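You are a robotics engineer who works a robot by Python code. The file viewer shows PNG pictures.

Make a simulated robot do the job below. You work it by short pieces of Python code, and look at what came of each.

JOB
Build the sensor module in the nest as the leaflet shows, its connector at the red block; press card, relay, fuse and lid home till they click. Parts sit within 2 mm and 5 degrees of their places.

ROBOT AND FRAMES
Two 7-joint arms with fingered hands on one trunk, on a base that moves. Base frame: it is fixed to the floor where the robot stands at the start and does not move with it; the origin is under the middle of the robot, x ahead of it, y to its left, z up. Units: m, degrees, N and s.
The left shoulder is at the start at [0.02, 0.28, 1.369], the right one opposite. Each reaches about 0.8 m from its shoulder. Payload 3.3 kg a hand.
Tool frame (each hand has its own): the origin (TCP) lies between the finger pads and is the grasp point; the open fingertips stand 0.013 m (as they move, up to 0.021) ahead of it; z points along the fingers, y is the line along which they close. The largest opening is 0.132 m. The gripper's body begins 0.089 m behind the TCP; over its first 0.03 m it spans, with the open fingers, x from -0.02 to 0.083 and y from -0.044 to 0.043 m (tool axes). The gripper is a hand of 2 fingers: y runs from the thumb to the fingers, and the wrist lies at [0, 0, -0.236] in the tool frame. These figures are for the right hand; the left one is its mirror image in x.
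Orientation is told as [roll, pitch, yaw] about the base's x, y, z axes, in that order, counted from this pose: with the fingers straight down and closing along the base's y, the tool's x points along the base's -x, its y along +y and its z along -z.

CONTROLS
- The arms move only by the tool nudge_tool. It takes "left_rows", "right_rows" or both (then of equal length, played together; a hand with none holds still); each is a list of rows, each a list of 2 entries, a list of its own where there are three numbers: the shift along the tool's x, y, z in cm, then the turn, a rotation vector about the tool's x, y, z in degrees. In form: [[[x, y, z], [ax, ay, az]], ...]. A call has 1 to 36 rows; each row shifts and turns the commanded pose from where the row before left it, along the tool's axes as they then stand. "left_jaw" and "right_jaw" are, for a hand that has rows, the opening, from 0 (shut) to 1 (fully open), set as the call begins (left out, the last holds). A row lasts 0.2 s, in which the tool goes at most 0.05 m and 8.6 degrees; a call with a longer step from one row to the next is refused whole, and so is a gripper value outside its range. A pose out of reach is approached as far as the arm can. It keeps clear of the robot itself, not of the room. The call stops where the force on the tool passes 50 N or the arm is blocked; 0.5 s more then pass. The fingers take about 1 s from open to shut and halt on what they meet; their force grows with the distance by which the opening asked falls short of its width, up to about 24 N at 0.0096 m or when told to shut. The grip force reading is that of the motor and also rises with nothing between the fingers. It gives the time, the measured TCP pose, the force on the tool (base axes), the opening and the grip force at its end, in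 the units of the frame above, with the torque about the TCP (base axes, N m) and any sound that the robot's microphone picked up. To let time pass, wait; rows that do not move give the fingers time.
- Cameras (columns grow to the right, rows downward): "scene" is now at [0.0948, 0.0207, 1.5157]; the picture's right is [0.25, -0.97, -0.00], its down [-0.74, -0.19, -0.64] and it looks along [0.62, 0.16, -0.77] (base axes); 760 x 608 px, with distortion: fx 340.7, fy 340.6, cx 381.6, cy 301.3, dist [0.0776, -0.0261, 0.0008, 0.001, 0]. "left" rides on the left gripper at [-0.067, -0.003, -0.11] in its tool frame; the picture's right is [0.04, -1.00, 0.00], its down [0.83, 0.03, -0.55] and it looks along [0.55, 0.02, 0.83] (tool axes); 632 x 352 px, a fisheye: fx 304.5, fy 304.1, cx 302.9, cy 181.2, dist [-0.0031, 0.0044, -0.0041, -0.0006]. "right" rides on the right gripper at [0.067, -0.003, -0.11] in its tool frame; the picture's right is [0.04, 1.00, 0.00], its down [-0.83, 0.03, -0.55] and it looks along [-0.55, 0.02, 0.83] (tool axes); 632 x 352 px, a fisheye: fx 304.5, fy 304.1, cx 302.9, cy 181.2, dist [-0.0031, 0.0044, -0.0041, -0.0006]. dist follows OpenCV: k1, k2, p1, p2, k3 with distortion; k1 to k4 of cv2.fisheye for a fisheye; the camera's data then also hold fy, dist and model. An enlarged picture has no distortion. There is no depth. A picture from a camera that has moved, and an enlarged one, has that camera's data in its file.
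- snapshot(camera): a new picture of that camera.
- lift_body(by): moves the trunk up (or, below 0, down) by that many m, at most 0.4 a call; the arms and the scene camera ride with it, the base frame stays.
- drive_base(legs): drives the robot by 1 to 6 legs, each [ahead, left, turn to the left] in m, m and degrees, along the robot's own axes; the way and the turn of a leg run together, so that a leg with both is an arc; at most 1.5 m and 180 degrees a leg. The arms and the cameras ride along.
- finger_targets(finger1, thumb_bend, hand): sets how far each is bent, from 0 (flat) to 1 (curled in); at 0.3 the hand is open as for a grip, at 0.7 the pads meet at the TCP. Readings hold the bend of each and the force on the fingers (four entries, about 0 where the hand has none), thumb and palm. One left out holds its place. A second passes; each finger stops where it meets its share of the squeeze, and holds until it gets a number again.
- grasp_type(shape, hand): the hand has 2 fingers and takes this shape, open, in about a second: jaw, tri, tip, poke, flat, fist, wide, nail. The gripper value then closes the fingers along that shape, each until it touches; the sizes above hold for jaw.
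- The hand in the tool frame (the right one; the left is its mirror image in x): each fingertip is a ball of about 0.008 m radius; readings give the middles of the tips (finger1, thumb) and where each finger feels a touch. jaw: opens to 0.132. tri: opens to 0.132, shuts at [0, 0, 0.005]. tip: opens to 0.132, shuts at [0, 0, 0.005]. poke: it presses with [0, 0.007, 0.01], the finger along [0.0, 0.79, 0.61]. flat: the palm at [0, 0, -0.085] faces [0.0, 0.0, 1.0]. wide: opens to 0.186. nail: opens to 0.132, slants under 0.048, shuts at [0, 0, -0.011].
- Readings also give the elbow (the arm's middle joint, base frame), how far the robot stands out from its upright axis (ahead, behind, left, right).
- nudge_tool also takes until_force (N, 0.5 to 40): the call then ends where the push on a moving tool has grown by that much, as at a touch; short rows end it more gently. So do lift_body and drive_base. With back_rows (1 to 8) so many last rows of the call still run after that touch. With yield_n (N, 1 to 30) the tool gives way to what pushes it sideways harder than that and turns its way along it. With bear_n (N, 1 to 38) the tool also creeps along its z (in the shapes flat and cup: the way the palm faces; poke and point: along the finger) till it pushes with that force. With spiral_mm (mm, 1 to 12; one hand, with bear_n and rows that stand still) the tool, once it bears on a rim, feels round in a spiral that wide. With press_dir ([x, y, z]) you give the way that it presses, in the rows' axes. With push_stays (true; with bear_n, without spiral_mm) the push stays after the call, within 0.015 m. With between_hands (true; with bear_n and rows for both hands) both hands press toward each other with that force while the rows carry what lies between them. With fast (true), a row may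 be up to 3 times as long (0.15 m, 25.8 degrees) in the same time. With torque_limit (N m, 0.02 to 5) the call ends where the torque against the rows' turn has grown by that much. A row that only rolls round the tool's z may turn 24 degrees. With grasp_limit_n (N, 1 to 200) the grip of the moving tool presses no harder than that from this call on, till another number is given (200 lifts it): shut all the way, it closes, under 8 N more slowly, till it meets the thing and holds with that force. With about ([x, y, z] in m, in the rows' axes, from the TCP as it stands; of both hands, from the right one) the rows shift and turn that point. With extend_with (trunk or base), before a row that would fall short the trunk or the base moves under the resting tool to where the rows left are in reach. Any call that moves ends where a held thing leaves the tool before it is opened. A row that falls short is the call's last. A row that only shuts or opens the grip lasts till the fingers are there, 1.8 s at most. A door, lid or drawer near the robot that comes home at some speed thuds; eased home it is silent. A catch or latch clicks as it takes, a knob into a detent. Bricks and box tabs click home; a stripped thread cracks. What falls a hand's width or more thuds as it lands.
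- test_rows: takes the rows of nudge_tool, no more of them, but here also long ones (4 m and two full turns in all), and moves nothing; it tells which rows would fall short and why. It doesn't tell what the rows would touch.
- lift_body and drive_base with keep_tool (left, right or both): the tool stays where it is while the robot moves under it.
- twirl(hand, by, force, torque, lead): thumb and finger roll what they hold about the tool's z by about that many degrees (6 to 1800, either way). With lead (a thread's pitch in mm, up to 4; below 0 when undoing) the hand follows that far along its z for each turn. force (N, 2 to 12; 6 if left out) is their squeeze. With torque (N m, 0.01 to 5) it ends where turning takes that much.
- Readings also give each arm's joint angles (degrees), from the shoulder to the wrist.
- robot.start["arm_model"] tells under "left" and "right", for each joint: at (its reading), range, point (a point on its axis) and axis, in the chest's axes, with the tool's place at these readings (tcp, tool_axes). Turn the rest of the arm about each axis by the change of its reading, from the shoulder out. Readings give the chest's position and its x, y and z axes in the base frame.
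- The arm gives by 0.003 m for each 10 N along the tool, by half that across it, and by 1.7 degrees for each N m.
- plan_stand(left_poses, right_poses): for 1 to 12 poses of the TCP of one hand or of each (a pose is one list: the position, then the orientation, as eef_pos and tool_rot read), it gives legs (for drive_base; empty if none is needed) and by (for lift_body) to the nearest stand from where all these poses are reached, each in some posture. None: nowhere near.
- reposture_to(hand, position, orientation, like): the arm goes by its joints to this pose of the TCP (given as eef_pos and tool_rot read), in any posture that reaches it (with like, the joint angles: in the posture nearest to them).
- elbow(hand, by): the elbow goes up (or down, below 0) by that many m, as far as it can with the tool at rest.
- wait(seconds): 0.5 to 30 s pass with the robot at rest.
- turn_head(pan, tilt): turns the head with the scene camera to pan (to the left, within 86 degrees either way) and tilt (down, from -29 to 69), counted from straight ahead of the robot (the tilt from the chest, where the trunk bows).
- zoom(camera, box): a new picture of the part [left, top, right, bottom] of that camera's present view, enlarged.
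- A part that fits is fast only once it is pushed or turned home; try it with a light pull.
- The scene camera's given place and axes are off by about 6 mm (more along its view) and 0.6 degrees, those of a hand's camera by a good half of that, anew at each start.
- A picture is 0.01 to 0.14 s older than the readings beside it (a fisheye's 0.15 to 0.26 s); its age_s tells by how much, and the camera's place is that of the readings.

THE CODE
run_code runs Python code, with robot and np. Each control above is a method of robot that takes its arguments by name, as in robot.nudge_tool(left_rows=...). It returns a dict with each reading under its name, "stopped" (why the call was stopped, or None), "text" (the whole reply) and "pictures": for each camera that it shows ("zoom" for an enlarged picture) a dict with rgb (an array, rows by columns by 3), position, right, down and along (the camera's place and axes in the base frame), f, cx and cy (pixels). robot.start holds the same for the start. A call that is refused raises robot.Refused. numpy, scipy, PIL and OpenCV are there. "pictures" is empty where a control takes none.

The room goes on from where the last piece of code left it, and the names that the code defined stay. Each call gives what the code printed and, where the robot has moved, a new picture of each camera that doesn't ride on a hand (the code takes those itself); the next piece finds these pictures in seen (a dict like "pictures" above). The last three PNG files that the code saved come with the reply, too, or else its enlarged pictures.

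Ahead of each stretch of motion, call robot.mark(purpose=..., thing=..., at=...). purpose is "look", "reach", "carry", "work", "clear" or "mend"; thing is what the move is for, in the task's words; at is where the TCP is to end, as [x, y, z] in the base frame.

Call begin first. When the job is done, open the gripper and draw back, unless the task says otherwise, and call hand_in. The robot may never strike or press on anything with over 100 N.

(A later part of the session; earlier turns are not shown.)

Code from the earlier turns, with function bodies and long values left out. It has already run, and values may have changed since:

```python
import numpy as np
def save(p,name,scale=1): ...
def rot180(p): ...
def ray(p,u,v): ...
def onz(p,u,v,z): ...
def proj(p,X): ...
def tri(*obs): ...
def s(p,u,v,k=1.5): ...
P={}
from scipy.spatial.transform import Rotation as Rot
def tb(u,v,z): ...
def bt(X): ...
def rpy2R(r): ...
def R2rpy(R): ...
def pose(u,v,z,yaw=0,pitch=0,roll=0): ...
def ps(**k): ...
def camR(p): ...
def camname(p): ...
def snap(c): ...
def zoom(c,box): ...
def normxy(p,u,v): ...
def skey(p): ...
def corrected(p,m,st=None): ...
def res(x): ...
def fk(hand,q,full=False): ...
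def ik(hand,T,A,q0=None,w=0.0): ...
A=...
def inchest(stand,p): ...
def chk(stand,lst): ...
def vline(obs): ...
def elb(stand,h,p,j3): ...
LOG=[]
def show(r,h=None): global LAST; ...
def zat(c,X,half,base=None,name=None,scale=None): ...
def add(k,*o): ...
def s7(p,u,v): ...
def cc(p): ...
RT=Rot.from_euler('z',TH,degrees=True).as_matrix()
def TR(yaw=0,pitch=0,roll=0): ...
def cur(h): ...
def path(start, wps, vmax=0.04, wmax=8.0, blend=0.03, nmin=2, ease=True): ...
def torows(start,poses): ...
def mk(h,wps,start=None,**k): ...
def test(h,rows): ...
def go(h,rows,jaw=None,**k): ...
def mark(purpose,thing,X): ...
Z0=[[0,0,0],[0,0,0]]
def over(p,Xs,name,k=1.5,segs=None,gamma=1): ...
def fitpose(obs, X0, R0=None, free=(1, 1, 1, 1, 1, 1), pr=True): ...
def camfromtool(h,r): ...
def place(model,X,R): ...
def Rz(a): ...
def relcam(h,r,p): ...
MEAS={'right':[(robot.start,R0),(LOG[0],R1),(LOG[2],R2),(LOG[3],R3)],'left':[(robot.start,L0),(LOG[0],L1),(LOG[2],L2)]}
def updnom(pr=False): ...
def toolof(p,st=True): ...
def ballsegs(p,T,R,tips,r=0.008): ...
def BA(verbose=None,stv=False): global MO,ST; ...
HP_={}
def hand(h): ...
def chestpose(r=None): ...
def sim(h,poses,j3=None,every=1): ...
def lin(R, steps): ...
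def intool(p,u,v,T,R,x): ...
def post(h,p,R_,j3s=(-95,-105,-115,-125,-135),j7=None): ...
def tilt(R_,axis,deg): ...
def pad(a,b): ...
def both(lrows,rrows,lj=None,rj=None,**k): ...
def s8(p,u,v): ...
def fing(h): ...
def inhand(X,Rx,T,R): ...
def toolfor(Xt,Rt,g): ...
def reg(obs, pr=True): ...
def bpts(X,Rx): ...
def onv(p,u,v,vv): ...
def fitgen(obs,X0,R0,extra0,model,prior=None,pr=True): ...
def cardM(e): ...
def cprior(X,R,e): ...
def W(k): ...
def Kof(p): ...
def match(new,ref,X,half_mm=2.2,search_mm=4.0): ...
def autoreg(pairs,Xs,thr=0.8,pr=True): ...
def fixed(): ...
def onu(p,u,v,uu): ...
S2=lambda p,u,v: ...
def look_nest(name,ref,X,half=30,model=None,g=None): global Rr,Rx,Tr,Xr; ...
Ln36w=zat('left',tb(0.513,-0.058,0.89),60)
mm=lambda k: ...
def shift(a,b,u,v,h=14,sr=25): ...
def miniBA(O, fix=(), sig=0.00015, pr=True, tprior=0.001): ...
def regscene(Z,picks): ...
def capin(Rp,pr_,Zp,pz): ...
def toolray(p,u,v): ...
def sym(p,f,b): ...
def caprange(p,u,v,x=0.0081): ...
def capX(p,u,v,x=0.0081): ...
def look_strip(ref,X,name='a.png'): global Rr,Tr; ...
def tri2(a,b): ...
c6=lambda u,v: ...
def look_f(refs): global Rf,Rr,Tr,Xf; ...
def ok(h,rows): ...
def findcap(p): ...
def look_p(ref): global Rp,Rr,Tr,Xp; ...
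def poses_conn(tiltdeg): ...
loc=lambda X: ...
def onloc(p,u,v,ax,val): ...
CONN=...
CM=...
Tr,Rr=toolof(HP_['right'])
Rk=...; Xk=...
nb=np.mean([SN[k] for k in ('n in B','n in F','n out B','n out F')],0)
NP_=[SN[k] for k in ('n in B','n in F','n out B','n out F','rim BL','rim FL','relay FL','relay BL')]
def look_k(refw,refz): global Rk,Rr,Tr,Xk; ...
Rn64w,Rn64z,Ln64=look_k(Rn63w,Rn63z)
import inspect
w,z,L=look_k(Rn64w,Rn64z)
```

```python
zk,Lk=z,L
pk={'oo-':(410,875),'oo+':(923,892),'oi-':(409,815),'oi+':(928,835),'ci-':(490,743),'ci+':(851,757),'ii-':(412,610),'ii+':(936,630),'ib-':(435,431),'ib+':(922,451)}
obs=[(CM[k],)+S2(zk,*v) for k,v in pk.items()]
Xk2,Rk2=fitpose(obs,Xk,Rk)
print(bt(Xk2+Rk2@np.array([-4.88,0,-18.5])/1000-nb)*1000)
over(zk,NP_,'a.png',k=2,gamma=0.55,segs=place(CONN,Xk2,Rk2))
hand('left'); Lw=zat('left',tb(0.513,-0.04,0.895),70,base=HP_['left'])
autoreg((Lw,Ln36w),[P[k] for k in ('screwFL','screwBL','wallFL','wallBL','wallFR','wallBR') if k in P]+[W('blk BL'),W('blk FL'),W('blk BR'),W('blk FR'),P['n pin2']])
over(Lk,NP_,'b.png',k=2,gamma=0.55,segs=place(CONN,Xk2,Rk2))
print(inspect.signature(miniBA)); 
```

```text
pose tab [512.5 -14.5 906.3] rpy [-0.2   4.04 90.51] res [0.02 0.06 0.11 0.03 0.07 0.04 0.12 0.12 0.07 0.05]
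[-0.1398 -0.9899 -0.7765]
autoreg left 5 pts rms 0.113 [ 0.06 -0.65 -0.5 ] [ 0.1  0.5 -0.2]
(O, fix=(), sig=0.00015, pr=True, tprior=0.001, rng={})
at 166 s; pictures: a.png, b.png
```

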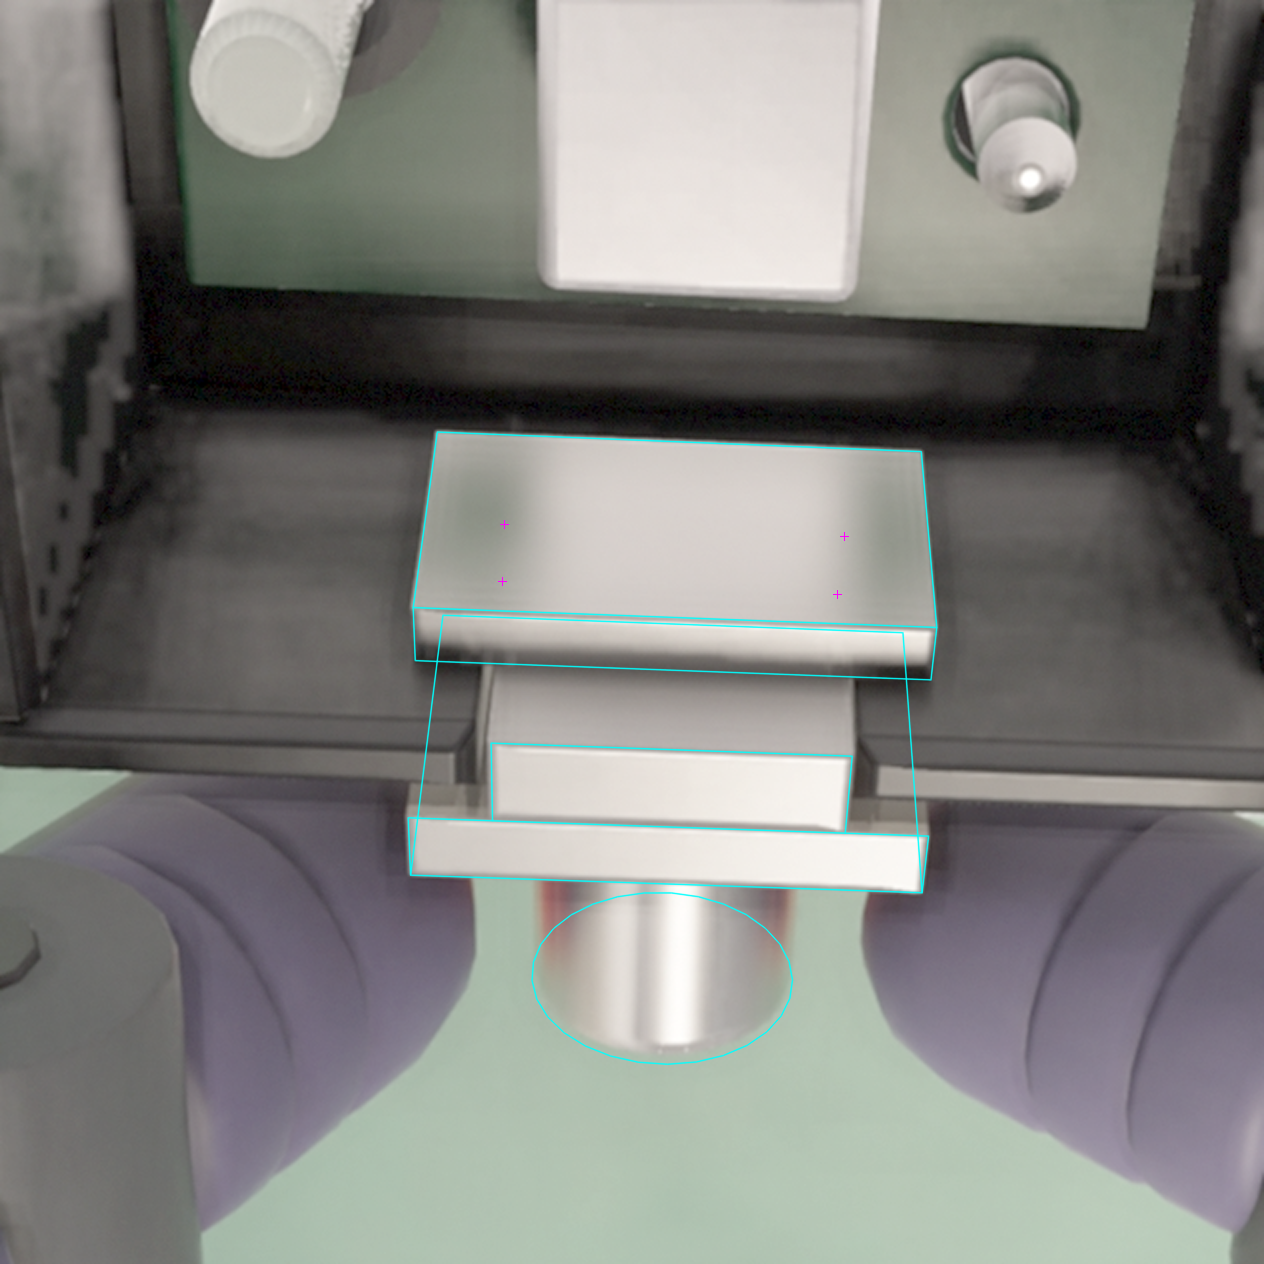

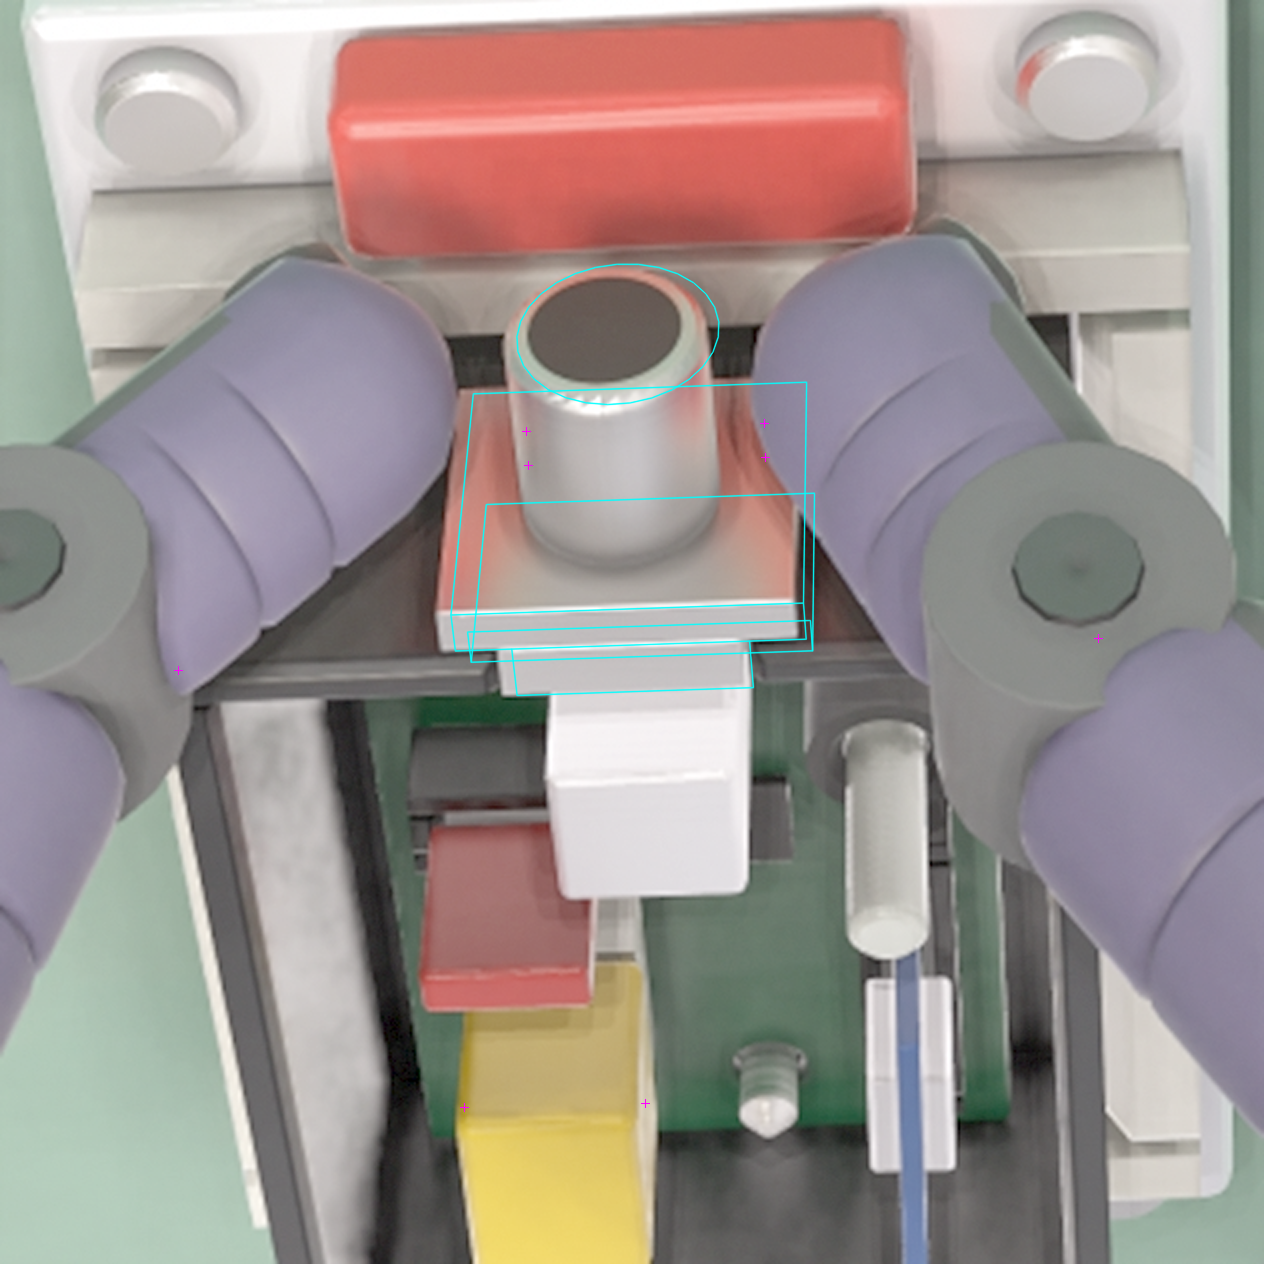

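```python
g=zat('scene',tb(0.490,0.231,0.873),48,name='a.png',scale=1.6)
l9=zoom('scene',[195,210,285,282]); save(l9,'b.png',1.5)
l10=zoom('scene',[325,235,435,315]); save(l10,'c.png',1.5)
import os; print(os.listdir('.'))
for k in P:
    if k.startswith(('gas','lid','mat')): print(k,bt(P[k])*1000)
```

```text
['now.json', '.link', 'r.png', '.new', 'a.png', '.mark', 'c.png', '.shown', 'l.png', 'z.png', 'printed.txt', 'pics', 'b.png']
lid dot [ 584.0957 -442.3439  869.1703]
lid FL [ 556.5242 -428.629   868.9025]
lid FR [ 557.6969 -483.1717  867.9403]
lid BR [ 637.5406 -482.4202  869.1661]
lid BL [ 637.3098 -428.7761  869.1458]
gas BL [528.7039 257.7702 875.958 ]
gas BR [529.4698 203.2383 871.3769]
gas FR [447.7686 202.0974 871.2821]
gas FL [446.8558 256.5471 876.0935]
mat FL [434.5421 289.3888 866.0885]
mat FR [435.1466 189.7092 865.9939]
mat BL [603.569  291.3029 866.0356]
mat BR [604.5714 191.8508 865.9676]
at 166 s; pictures: a.png, b.png, c.png
```

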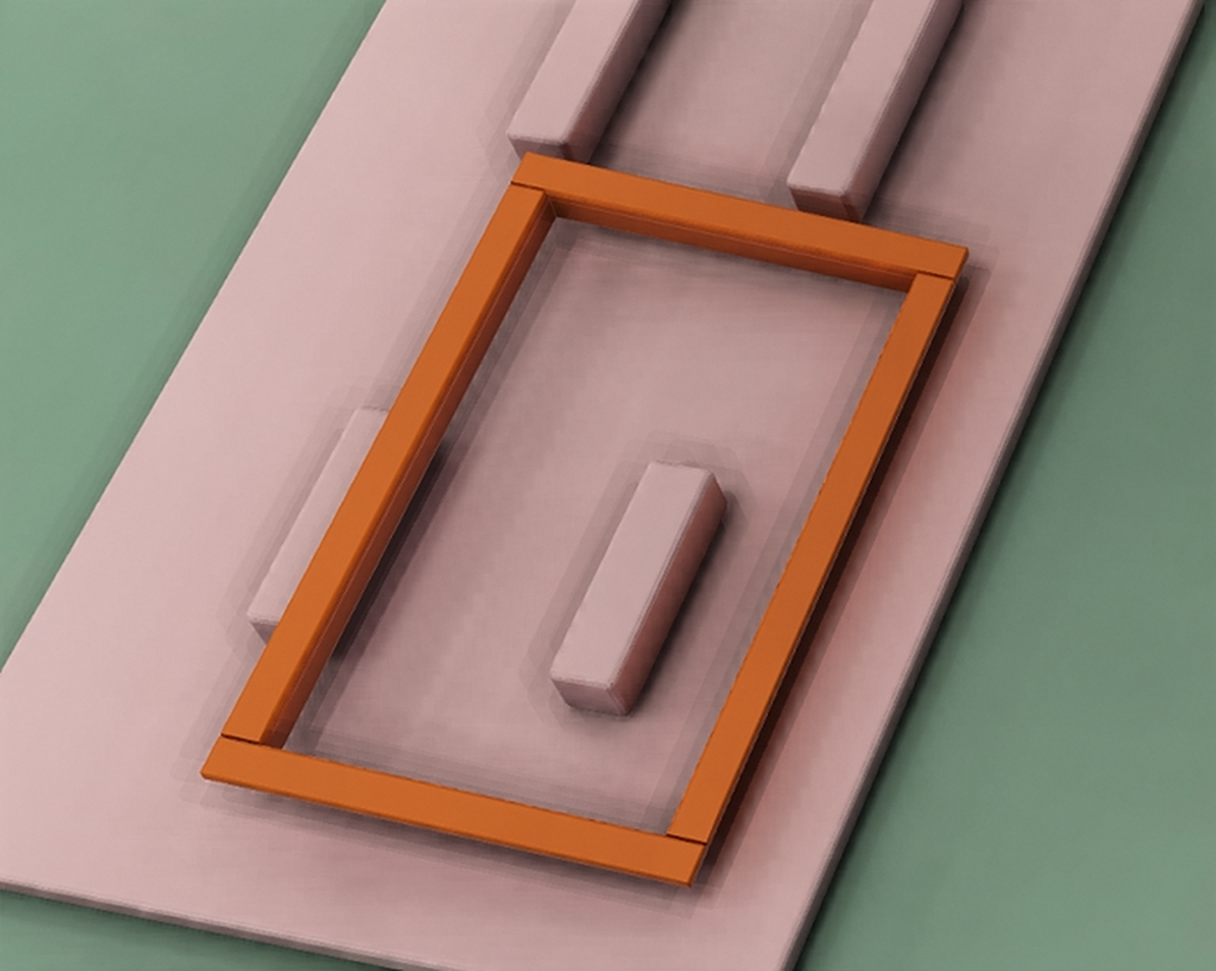

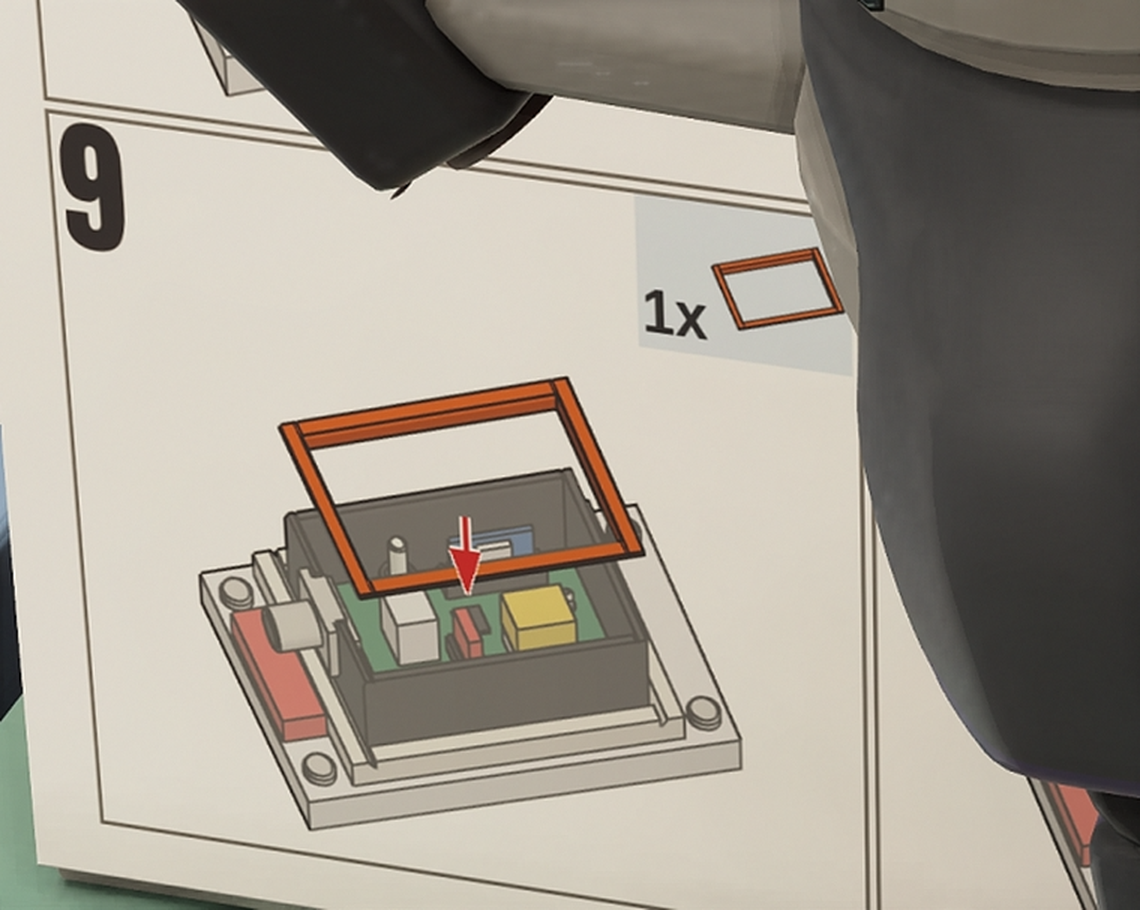

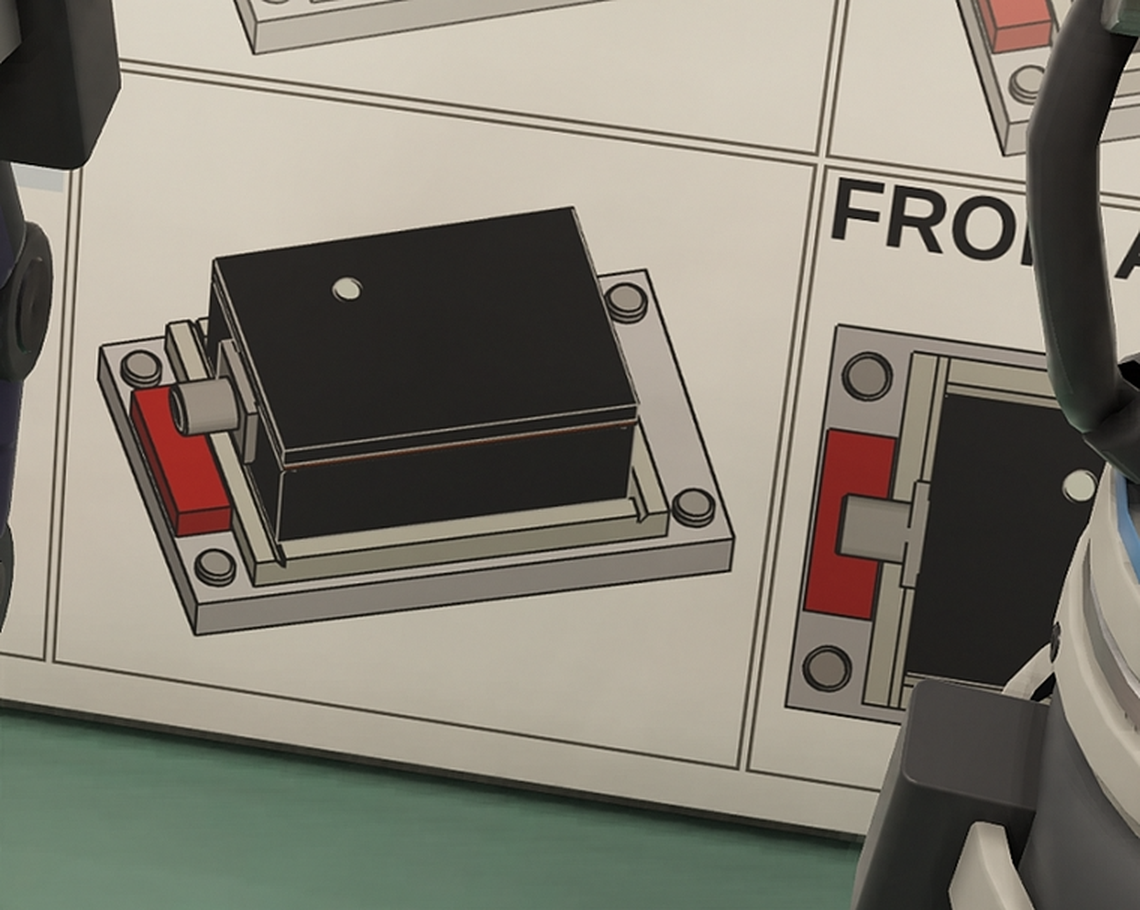

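```python
print(os.listdir('pics')[:10], len(os.listdir('pics')))
for h in MEAS:
    print(h,[(i,round(m[0]['time_s']),m[0][h+'_width']) for i,m in enumerate(MEAS[h])])
for r_ in LOG:
    for h in ('left','right'):
        if r_[h+'_width']>0.03: print(r_['time_s'],h,r_[h+'_width'],r_[h+'_finger_force'],np.round(bt(r_[h+'_eef_pos'])*1000,1),r_[h+'_fingertips'])
```

```text
['011_zoom.png', '001_scene.png', '272_zoom.png', '273_left.json', '090_right.png', '374_scene.json', '050_zoom.json', '277_zoom.json', '336_scene.png', '162_left.png'] 1082
right [(0, 0, 0.1316), (1, 6, 0.1316), (2, 12, 0.084), (3, 14, 0.084), (4, 16, 0.0725), (5, 17, 0.0499), (6, 21, 0.0493), (7, 23, 0.0493), (8, 24, 0.0494), (9, 32, 0.0732), (10, 49, 0.0732), (11, 55, 0.0334), (12, 65, 0.0334), (13, 66, 0.0204), (14, 70, 0.0207), (15, 72, 0.0207), (16, 73, 0.0207), (17, 74, 0.0207), (18, 75, 0.0212), (19, 76, 0.021), (20, 77, 0.0254), (21, 78, 0.0267), (22, 81, 0.0002), (23, 84, 0.0273), (24, 85, 0.0273), (25, 85, 0.0273), (26, 86, 0.0273), (27, 88, 0.0152), (28, 91, 0.0146), (29, 93, 0.0145), (30, 94, 0.0143), (31, 96, 0.0215), (32, 98, 0.0204), (33, 102, 0.0), (34, 106, 0.0123), (35, 107, 0.0123), (36, 107, 0.0123), (37, 108, 0.0123), (38, 110, 0.0), (39, 114, 0.0), (40, 116, 0.0), (41, 117, 0.0), (42, 118, 0.0), (43, 119, 0.0054), (44, 122, 0.0), (45, 125, 0.0), (46, 129, 0.0141), (47, 129, 0.0141), (48, 131, 0.0141), (49, 132, 0.0003), (50, 136, 0.0002), (51, 138, 0.0002), (52, 140, 0.0002), (53, 142, 0.0065), (54, 148, 0.0211), (55, 151, 0.0209), (56, 152, 0.0081), (57, 158, 0.0072), (58, 159, 0.0072), (59, 159, 0.0072), (60, 162, 0.0069), (61, 164, 0.0069), (62, 166, 0.0165)]
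left [(0, 0, 0.1321), (1, 6, 0.1321), (2, 12, 0.1321), (3, 24, 0.1321), (4, 32, 0.0227), (5, 34, 0.0227), (6, 34, 0.0231), (7, 36, 0.0137), (8, 37, 0.021), (9, 39, 0.0114), (10, 44, 0.0113), (11, 45, 0.0113), (12, 48, 0.0108), (13, 49, 0.0108), (14, 55, 0.0132), (15, 58, 0.0), (16, 60, 0.0), (17, 63, 0.0), (18, 66, 0.0), (19, 70, 0.0), (20, 166, 0.0)]
6.0 left 0.1321 0.0 [ 544.6  174.7 1154.6] [[0.0002, 0.0738, 0.005], [-0.0004, -0.0748, 0.0042]]
6.0 right 0.1316 0.0 [ 537.2 -198.8 1097.6] [[0.0003, 0.0731, 0.005], [-0.0002, -0.0734, 0.0043]]
9.3 left 0.1321 0.0 [ 544.6  174.5 1154.6] [[0.0002, 0.0738, 0.005], [-0.0004, -0.0748, 0.0042]]
9.3 right 0.084 0.0 [ 813.3 -284.8 1144.1] [[0.0001, 0.0514, 0.0052], [0.0002, -0.0521, 0.0047]]
12.3 left 0.1321 0.1 [544.7 175.9 949.8] [[0.0002, 0.0738, 0.005], [-0.0004, -0.0748, 0.0042]]
12.3 right 0.084 0.1 [ 813.1 -285.4  940.6] [[0.0001, 0.0514, 0.0052], [0.0002, -0.0521, 0.0047]]
14.0 left 0.1321 0.1 [545.  176.4 950.5] [[0.0002, 0.0738, 0.005], [-0.0004, -0.0748, 0.0042]]
14.0 right 0.084 0.0 [ 806.3 -200.2  923.4] [[0.0001, 0.0514, 0.0052], [0.0002, -0.0521, 0.0047]]
15.5 left 0.1321 0.2 [545.  176.5 950.4] [[0.0002, 0.0738, 0.005], [-0.0004, -0.0748, 0.0042]]
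15.5 right 0.0725 0.0 [ 818.5 -199.2  886.4] [[0.0005, 0.0442, 0.0051], [-0.0006, -0.0451, 0.0049]]
16.8 left 0.1321 0.0 [545.  176.5 950.3] [[0.0002, 0.0738, 0.005], [-0.0004, -0.0748, 0.0042]]
16.8 right 0.0499 13.3 [ 818.4 -199.5  886.8] [[-0.0001, 0.033, 0.004], [-0.0003, -0.033, 0.0054]]
21.0 left 0.1321 0.0 [544.8 176.1 950.4] [[0.0002, 0.0738, 0.005], [-0.0004, -0.0748, 0.0042]]
21.0 right 0.0493 14.1 [513.3 -61.6 916.5] [[-0.0001, 0.033, 0.004], [-0.0002, -0.0323, 0.0036]]
22.9 left 0.1321 0.1 [544.8 176.4 950.3] [[0.0002, 0.0738, 0.005], [-0.0004, -0.0748, 0.0042]]
22.9 right 0.0493 13.5 [512.9 -61.3 902.2] [[-0.0001, 0.033, 0.004], [-0.0002, -0.0323, 0.0036]]
24.5 left 0.1321 0.1 [544.8 176.1 950.6] [[0.0002, 0.0738, 0.005], [-0.0004, -0.0748, 0.0042]]
24.5 right 0.0494 14.0 [511.5 -59.1 897.6] [[-0.0001, 0.033, 0.004], [-0.0002, -0.0328, 0.0041]]
32.5 right 0.0732 0.0 [ 498.8 -255.4  943.1] [[-0.0001, 0.0456, 0.0052], [0.0001, -0.0464, 0.0045]]
33.6 right 0.0732 0.1 [ 498.8 -255.3  943.1] [[-0.0001, 0.0456, 0.0052], [0.0001, -0.0464, 0.0045]]
34.2 right 0.0732 0.2 [ 498.8 -255.4  943.1] [[-0.0001, 0.0456, 0.0052], [0.0001, -0.0464, 0.0045]]
35.5 right 0.0732 0.0 [ 498.7 -255.6  943.1] [[-0.0001, 0.0456, 0.0052], [0.0001, -0.0464, 0.0045]]
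37.0 right 0.0732 0.0 [ 498.8 -255.4  943.1] [[-0.0001, 0.0456, 0.0052], [0.0001, -0.0464, 0.0045]]
38.8 right 0.0732 0.0 [ 498.8 -255.4  943.1] [[-0.0001, 0.0456, 0.0052], [0.0001, -0.0464, 0.0045]]
43.6 right 0.0732 0.1 [ 499.1 -256.8  943.3] [[-0.0001, 0.0456, 0.0052], [0.0001, -0.0464, 0.0045]]
45.1 right 0.0732 0.1 [ 499.1 -256.8  943.3] [[-0.0001, 0.0456, 0.0052], [0.0001, -0.0464, 0.0045]]
47.9 right 0.0732 0.0 [ 499.  -256.9  943.2] [[-0.0001, 0.0456, 0.0052], [0.0001, -0.0464, 0.0045]]
48.6 right 0.0732 0.0 [ 499.  -256.7  943.4] [[-0.0001, 0.0456, 0.0052], [0.0001, -0.0464, 0.0045]]
54.8 right 0.0334 0.1 [ 525.5 -218.5  909. ] [[0.0001, 0.024, 0.0049], [0.0001, -0.0247, 0.0051]]
58.1 right 0.0334 0.1 [ 524.5 -218.2  910. ] [[0.0001, 0.024, 0.0049], [0.0001, -0.0247, 0.0051]]
60.5 right 0.0334 0.1 [ 524.5 -218.1  910. ] [[0.0001, 0.024, 0.0049], [0.0001, -0.0247, 0.0051]]
62.7 right 0.0334 0.1 [ 524.5 -218.2  910.1] [[0.0001, 0.024, 0.0049], [0.0001, -0.0247, 0.0051]]
64.6 right 0.0334 0.0 [ 524.4 -218.2  890.5] [[0.0001, 0.024, 0.0049], [0.0001, -0.0247, 0.0051]]
at 166 s; pictures: none, as the robot has not moved
```

```python
from PIL import Image
a=MEAS['right'][4][1]['rgb']; b=MEAS['right'][6][1]['rgb']
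im=np.vstack([a,b]).astype(float)/255
Image.fromarray((im**0.7*255).astype(np.uint8)).resize((1264,1408),Image.LANCZOS).save('a.png')
# scene pictures from that time
import glob,json
fs=sorted(glob.glob('pics/*_zoom.png')); print(len(fs))
ims=[Image.open(f).convert('RGB').resize((200,160)) for f in fs[:70]]
sheet=Image.new('RGB',(2000,160*7))
from PIL import ImageDraw
for i,(f,m) in enumerate(zip(fs,ims)):
    ImageDraw.Draw(m).text((3,3),f[5:8],fill=(255,0,255)); sheet.paste(m,((i%10)*200,(i//10)*160))
sheet.save('b.png')
```

```text
280
at 166 s; pictures: a.png, b.png
```

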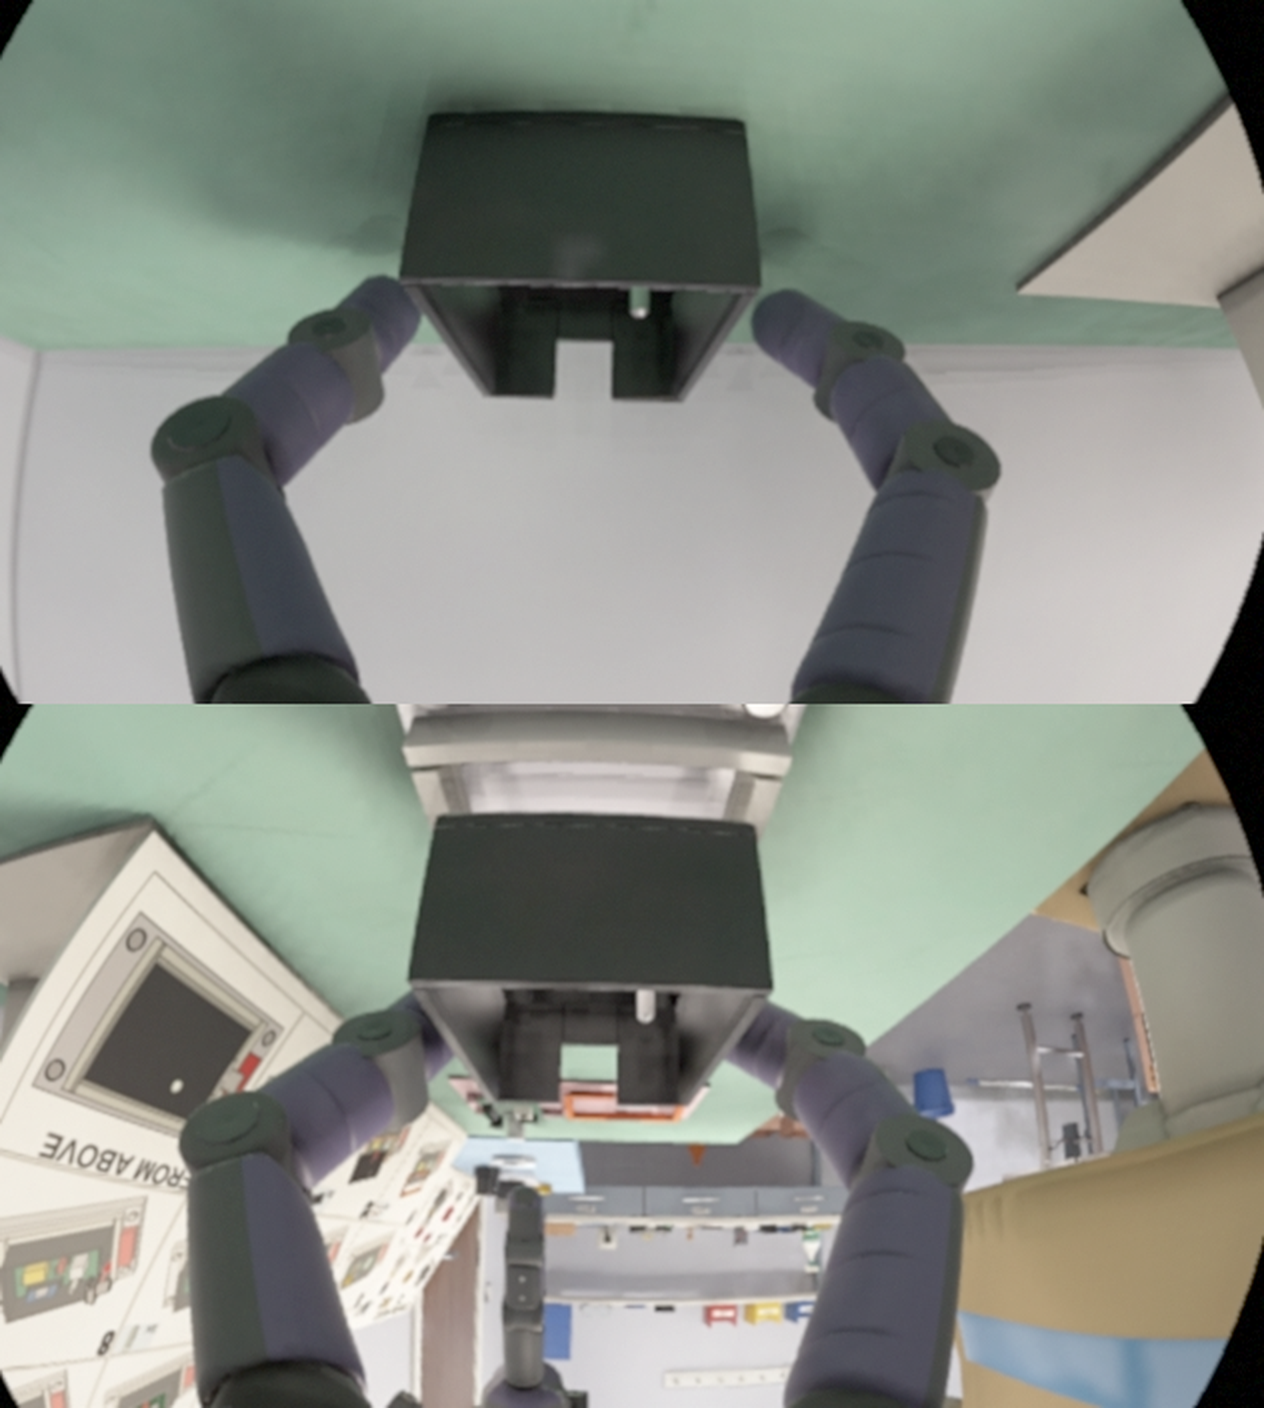

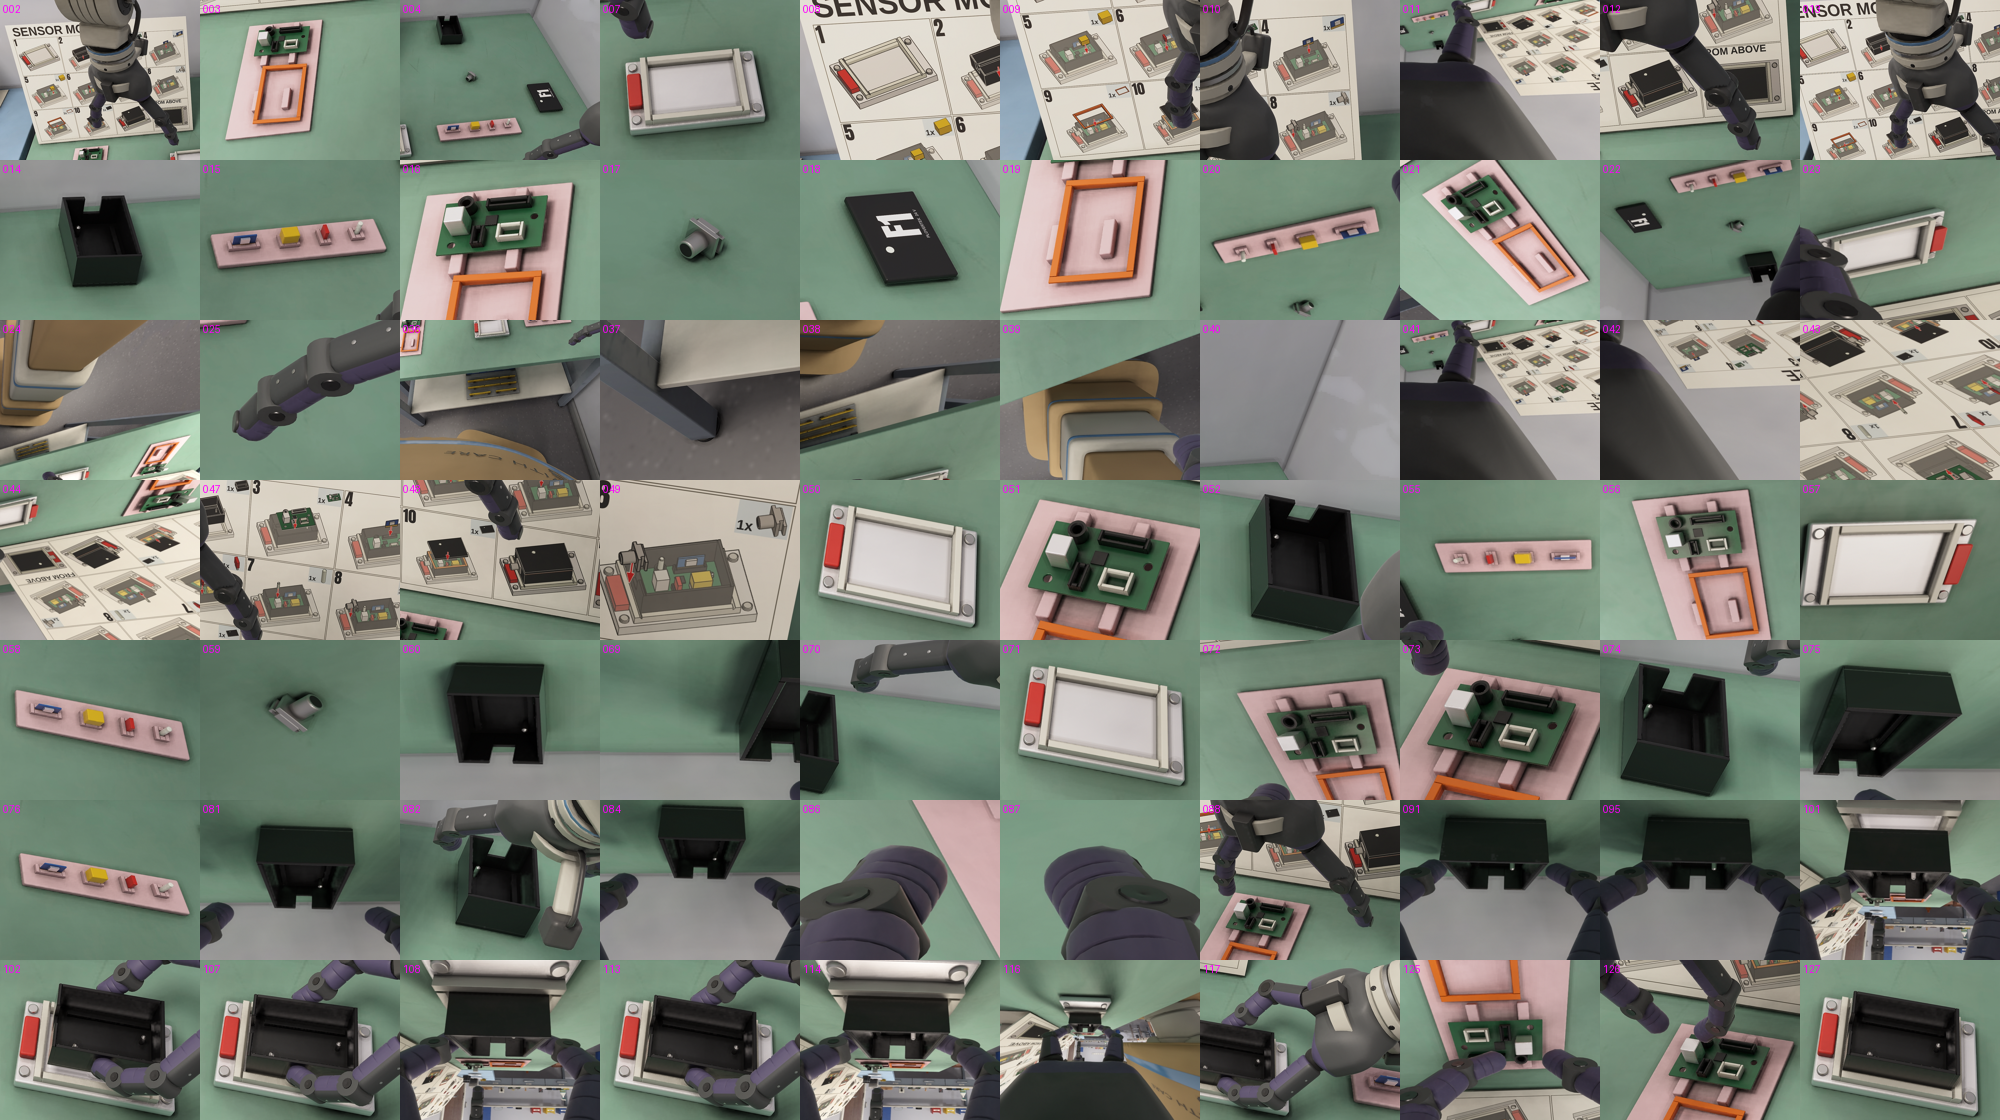

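```python
def st(n,k=1,g=0.6):
    im=np.array(Image.open(f'pics/{n:03d}_zoom.png').convert('RGB')).astype(float)/255
    m=Image.fromarray((im**g*255).astype(np.uint8)); return m.resize((int(m.width*k),int(m.height*k)),Image.LANCZOS)
A=[st(35),st(70),st(102),st(48,g=0.8)]
sheet=Image.new('RGB',(1520,1216))
for i,m in enumerate(A): sheet.paste(m,((i%2)*760,(i//2)*608))
sheet.save('a.png')
st(18,1.6).save('b.png')
```

```text
Traceback (most recent call last):
  File "code163", line 4, in <module>
    A=[st(35),st(70),st(102),st(48,g=0.8)]
       ~~^^^^
  File "code163", line 2, in st
    im=np.array(Image.open(f'pics/{n:03d}_zoom.png').convert('RGB')).astype(float)/255
                ~~~~~~~~~~^^^^^^^^^^^^^^^^^^^^^^^^^^
FileNotFoundError: [Errno 2] No such file or directory: 'pics/035_zoom.png'
at 166 s; pictures: none, as the robot has not moved
```

```python
def stp(i,k=1,g=0.6):
    im=np.array(Image.open(fs[i]).convert('RGB')).astype(float)/255
    m=Image.fromarray((im**g*255).astype(np.uint8)); return m.resize((int(m.width*k),int(m.height*k)),Image.LANCZOS)
A=[stp(21),stp(43),stp(60),stp(32,g=0.8)]
sheet=Image.new('RGB',(1520,1216))
for i,m in enumerate(A): sheet.paste(m,((i%2)*760,(i//2)*608))
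sheet.save('a.png')
stp(14,1.6).save('b.png')
```

```text
at 166 s; pictures: a.png, b.png
```

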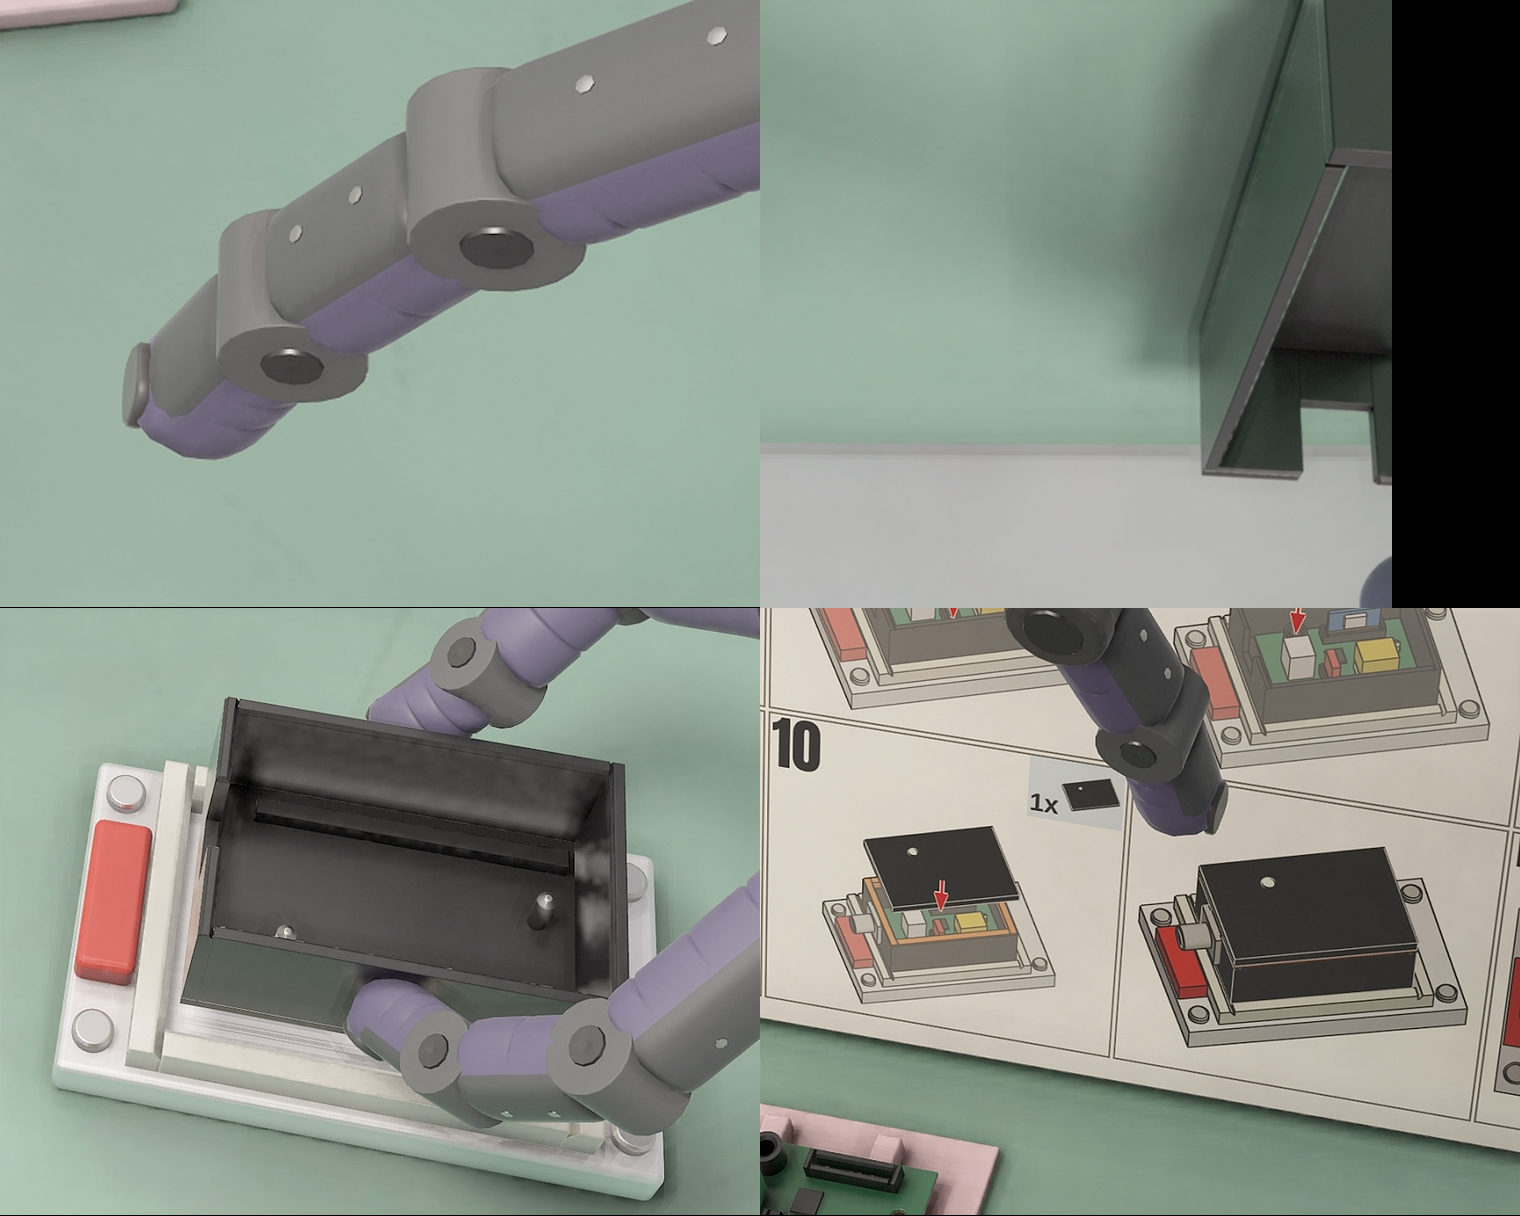

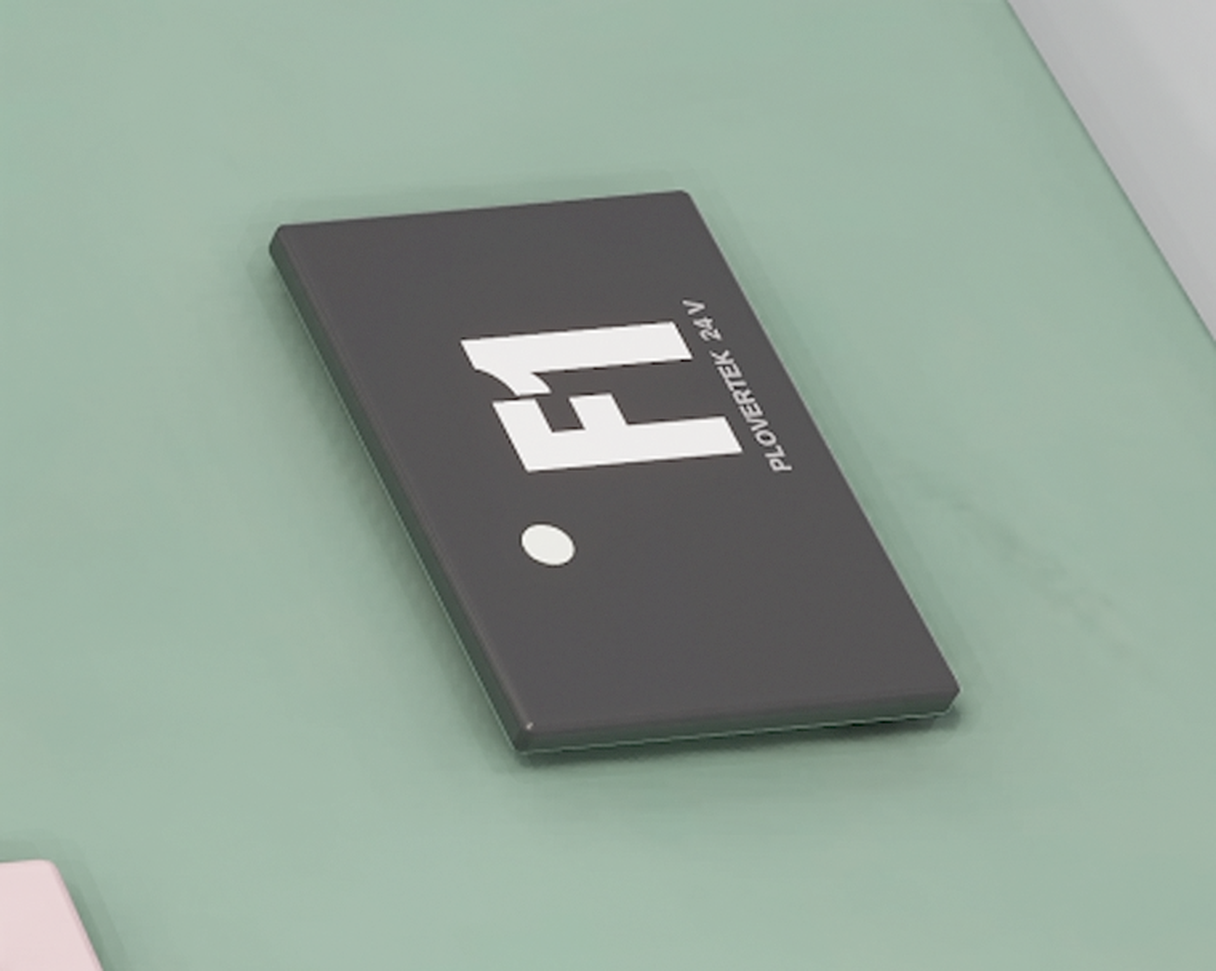

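```python
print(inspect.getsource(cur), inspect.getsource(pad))
Tc,Rc_=cur('right'); print(bt(Tc))
rr=mk('right',[(Tc+RT@np.array([0,0.002,0.036]),Rc_),(tb(0.513,-0.09,0.962),TR(90,-2)),(tb(0.513,-0.205,0.955),TR(90))],blend=[0.014,0.04])
ok('right',rr)
Rg0=tilt(TR(0.8),[1,0,0],5)
Tl,Rl=cur('left'); print(bt(Tl))
lr=mk('left',[(tb(0.505,0.215,0.965),Rot.from_matrix([Rl,Rg0]).mean([0.25,0.75]).as_matrix()),(tb(0.492,0.2265,0.918),Rg0)],blend=0.04)
ok('left',lr)
# test the later poses
for yaw in (90,-90):
    rows=lr+mk('left',[(tb(0.492,0.23,0.879),Rg0)],start=(tb(0.492,0.2265,0.918),Rg0))
    t=robot.test_rows(left_rows=torows(cur('left'),[(tb(0.492,0.2265,0.918),Rg0),(tb(0.492,0.23,0.879),Rg0),(tb(0.492,0.23,0.94),Rg0),(tb(0.505,0.08,0.95),TR(yaw/2)),(tb(0.513,-0.058,0.94),TR(yaw)),(tb(0.513,-0.058,0.915),TR(yaw))]))
    print(yaw,t['text'][:500])
```

```text
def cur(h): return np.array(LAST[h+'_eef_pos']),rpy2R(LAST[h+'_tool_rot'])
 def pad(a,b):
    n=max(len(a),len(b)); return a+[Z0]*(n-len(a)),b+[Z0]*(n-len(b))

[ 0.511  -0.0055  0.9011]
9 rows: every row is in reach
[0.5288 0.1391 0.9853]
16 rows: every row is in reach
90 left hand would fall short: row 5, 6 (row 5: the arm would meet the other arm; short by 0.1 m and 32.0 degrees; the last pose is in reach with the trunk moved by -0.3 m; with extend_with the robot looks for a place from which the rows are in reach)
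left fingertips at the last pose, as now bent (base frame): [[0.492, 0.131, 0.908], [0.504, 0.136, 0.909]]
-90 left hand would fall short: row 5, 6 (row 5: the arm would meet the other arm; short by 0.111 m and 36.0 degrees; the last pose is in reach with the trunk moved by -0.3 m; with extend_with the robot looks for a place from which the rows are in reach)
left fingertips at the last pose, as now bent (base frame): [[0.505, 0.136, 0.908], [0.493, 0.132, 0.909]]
at 166 s; pictures: scene
```

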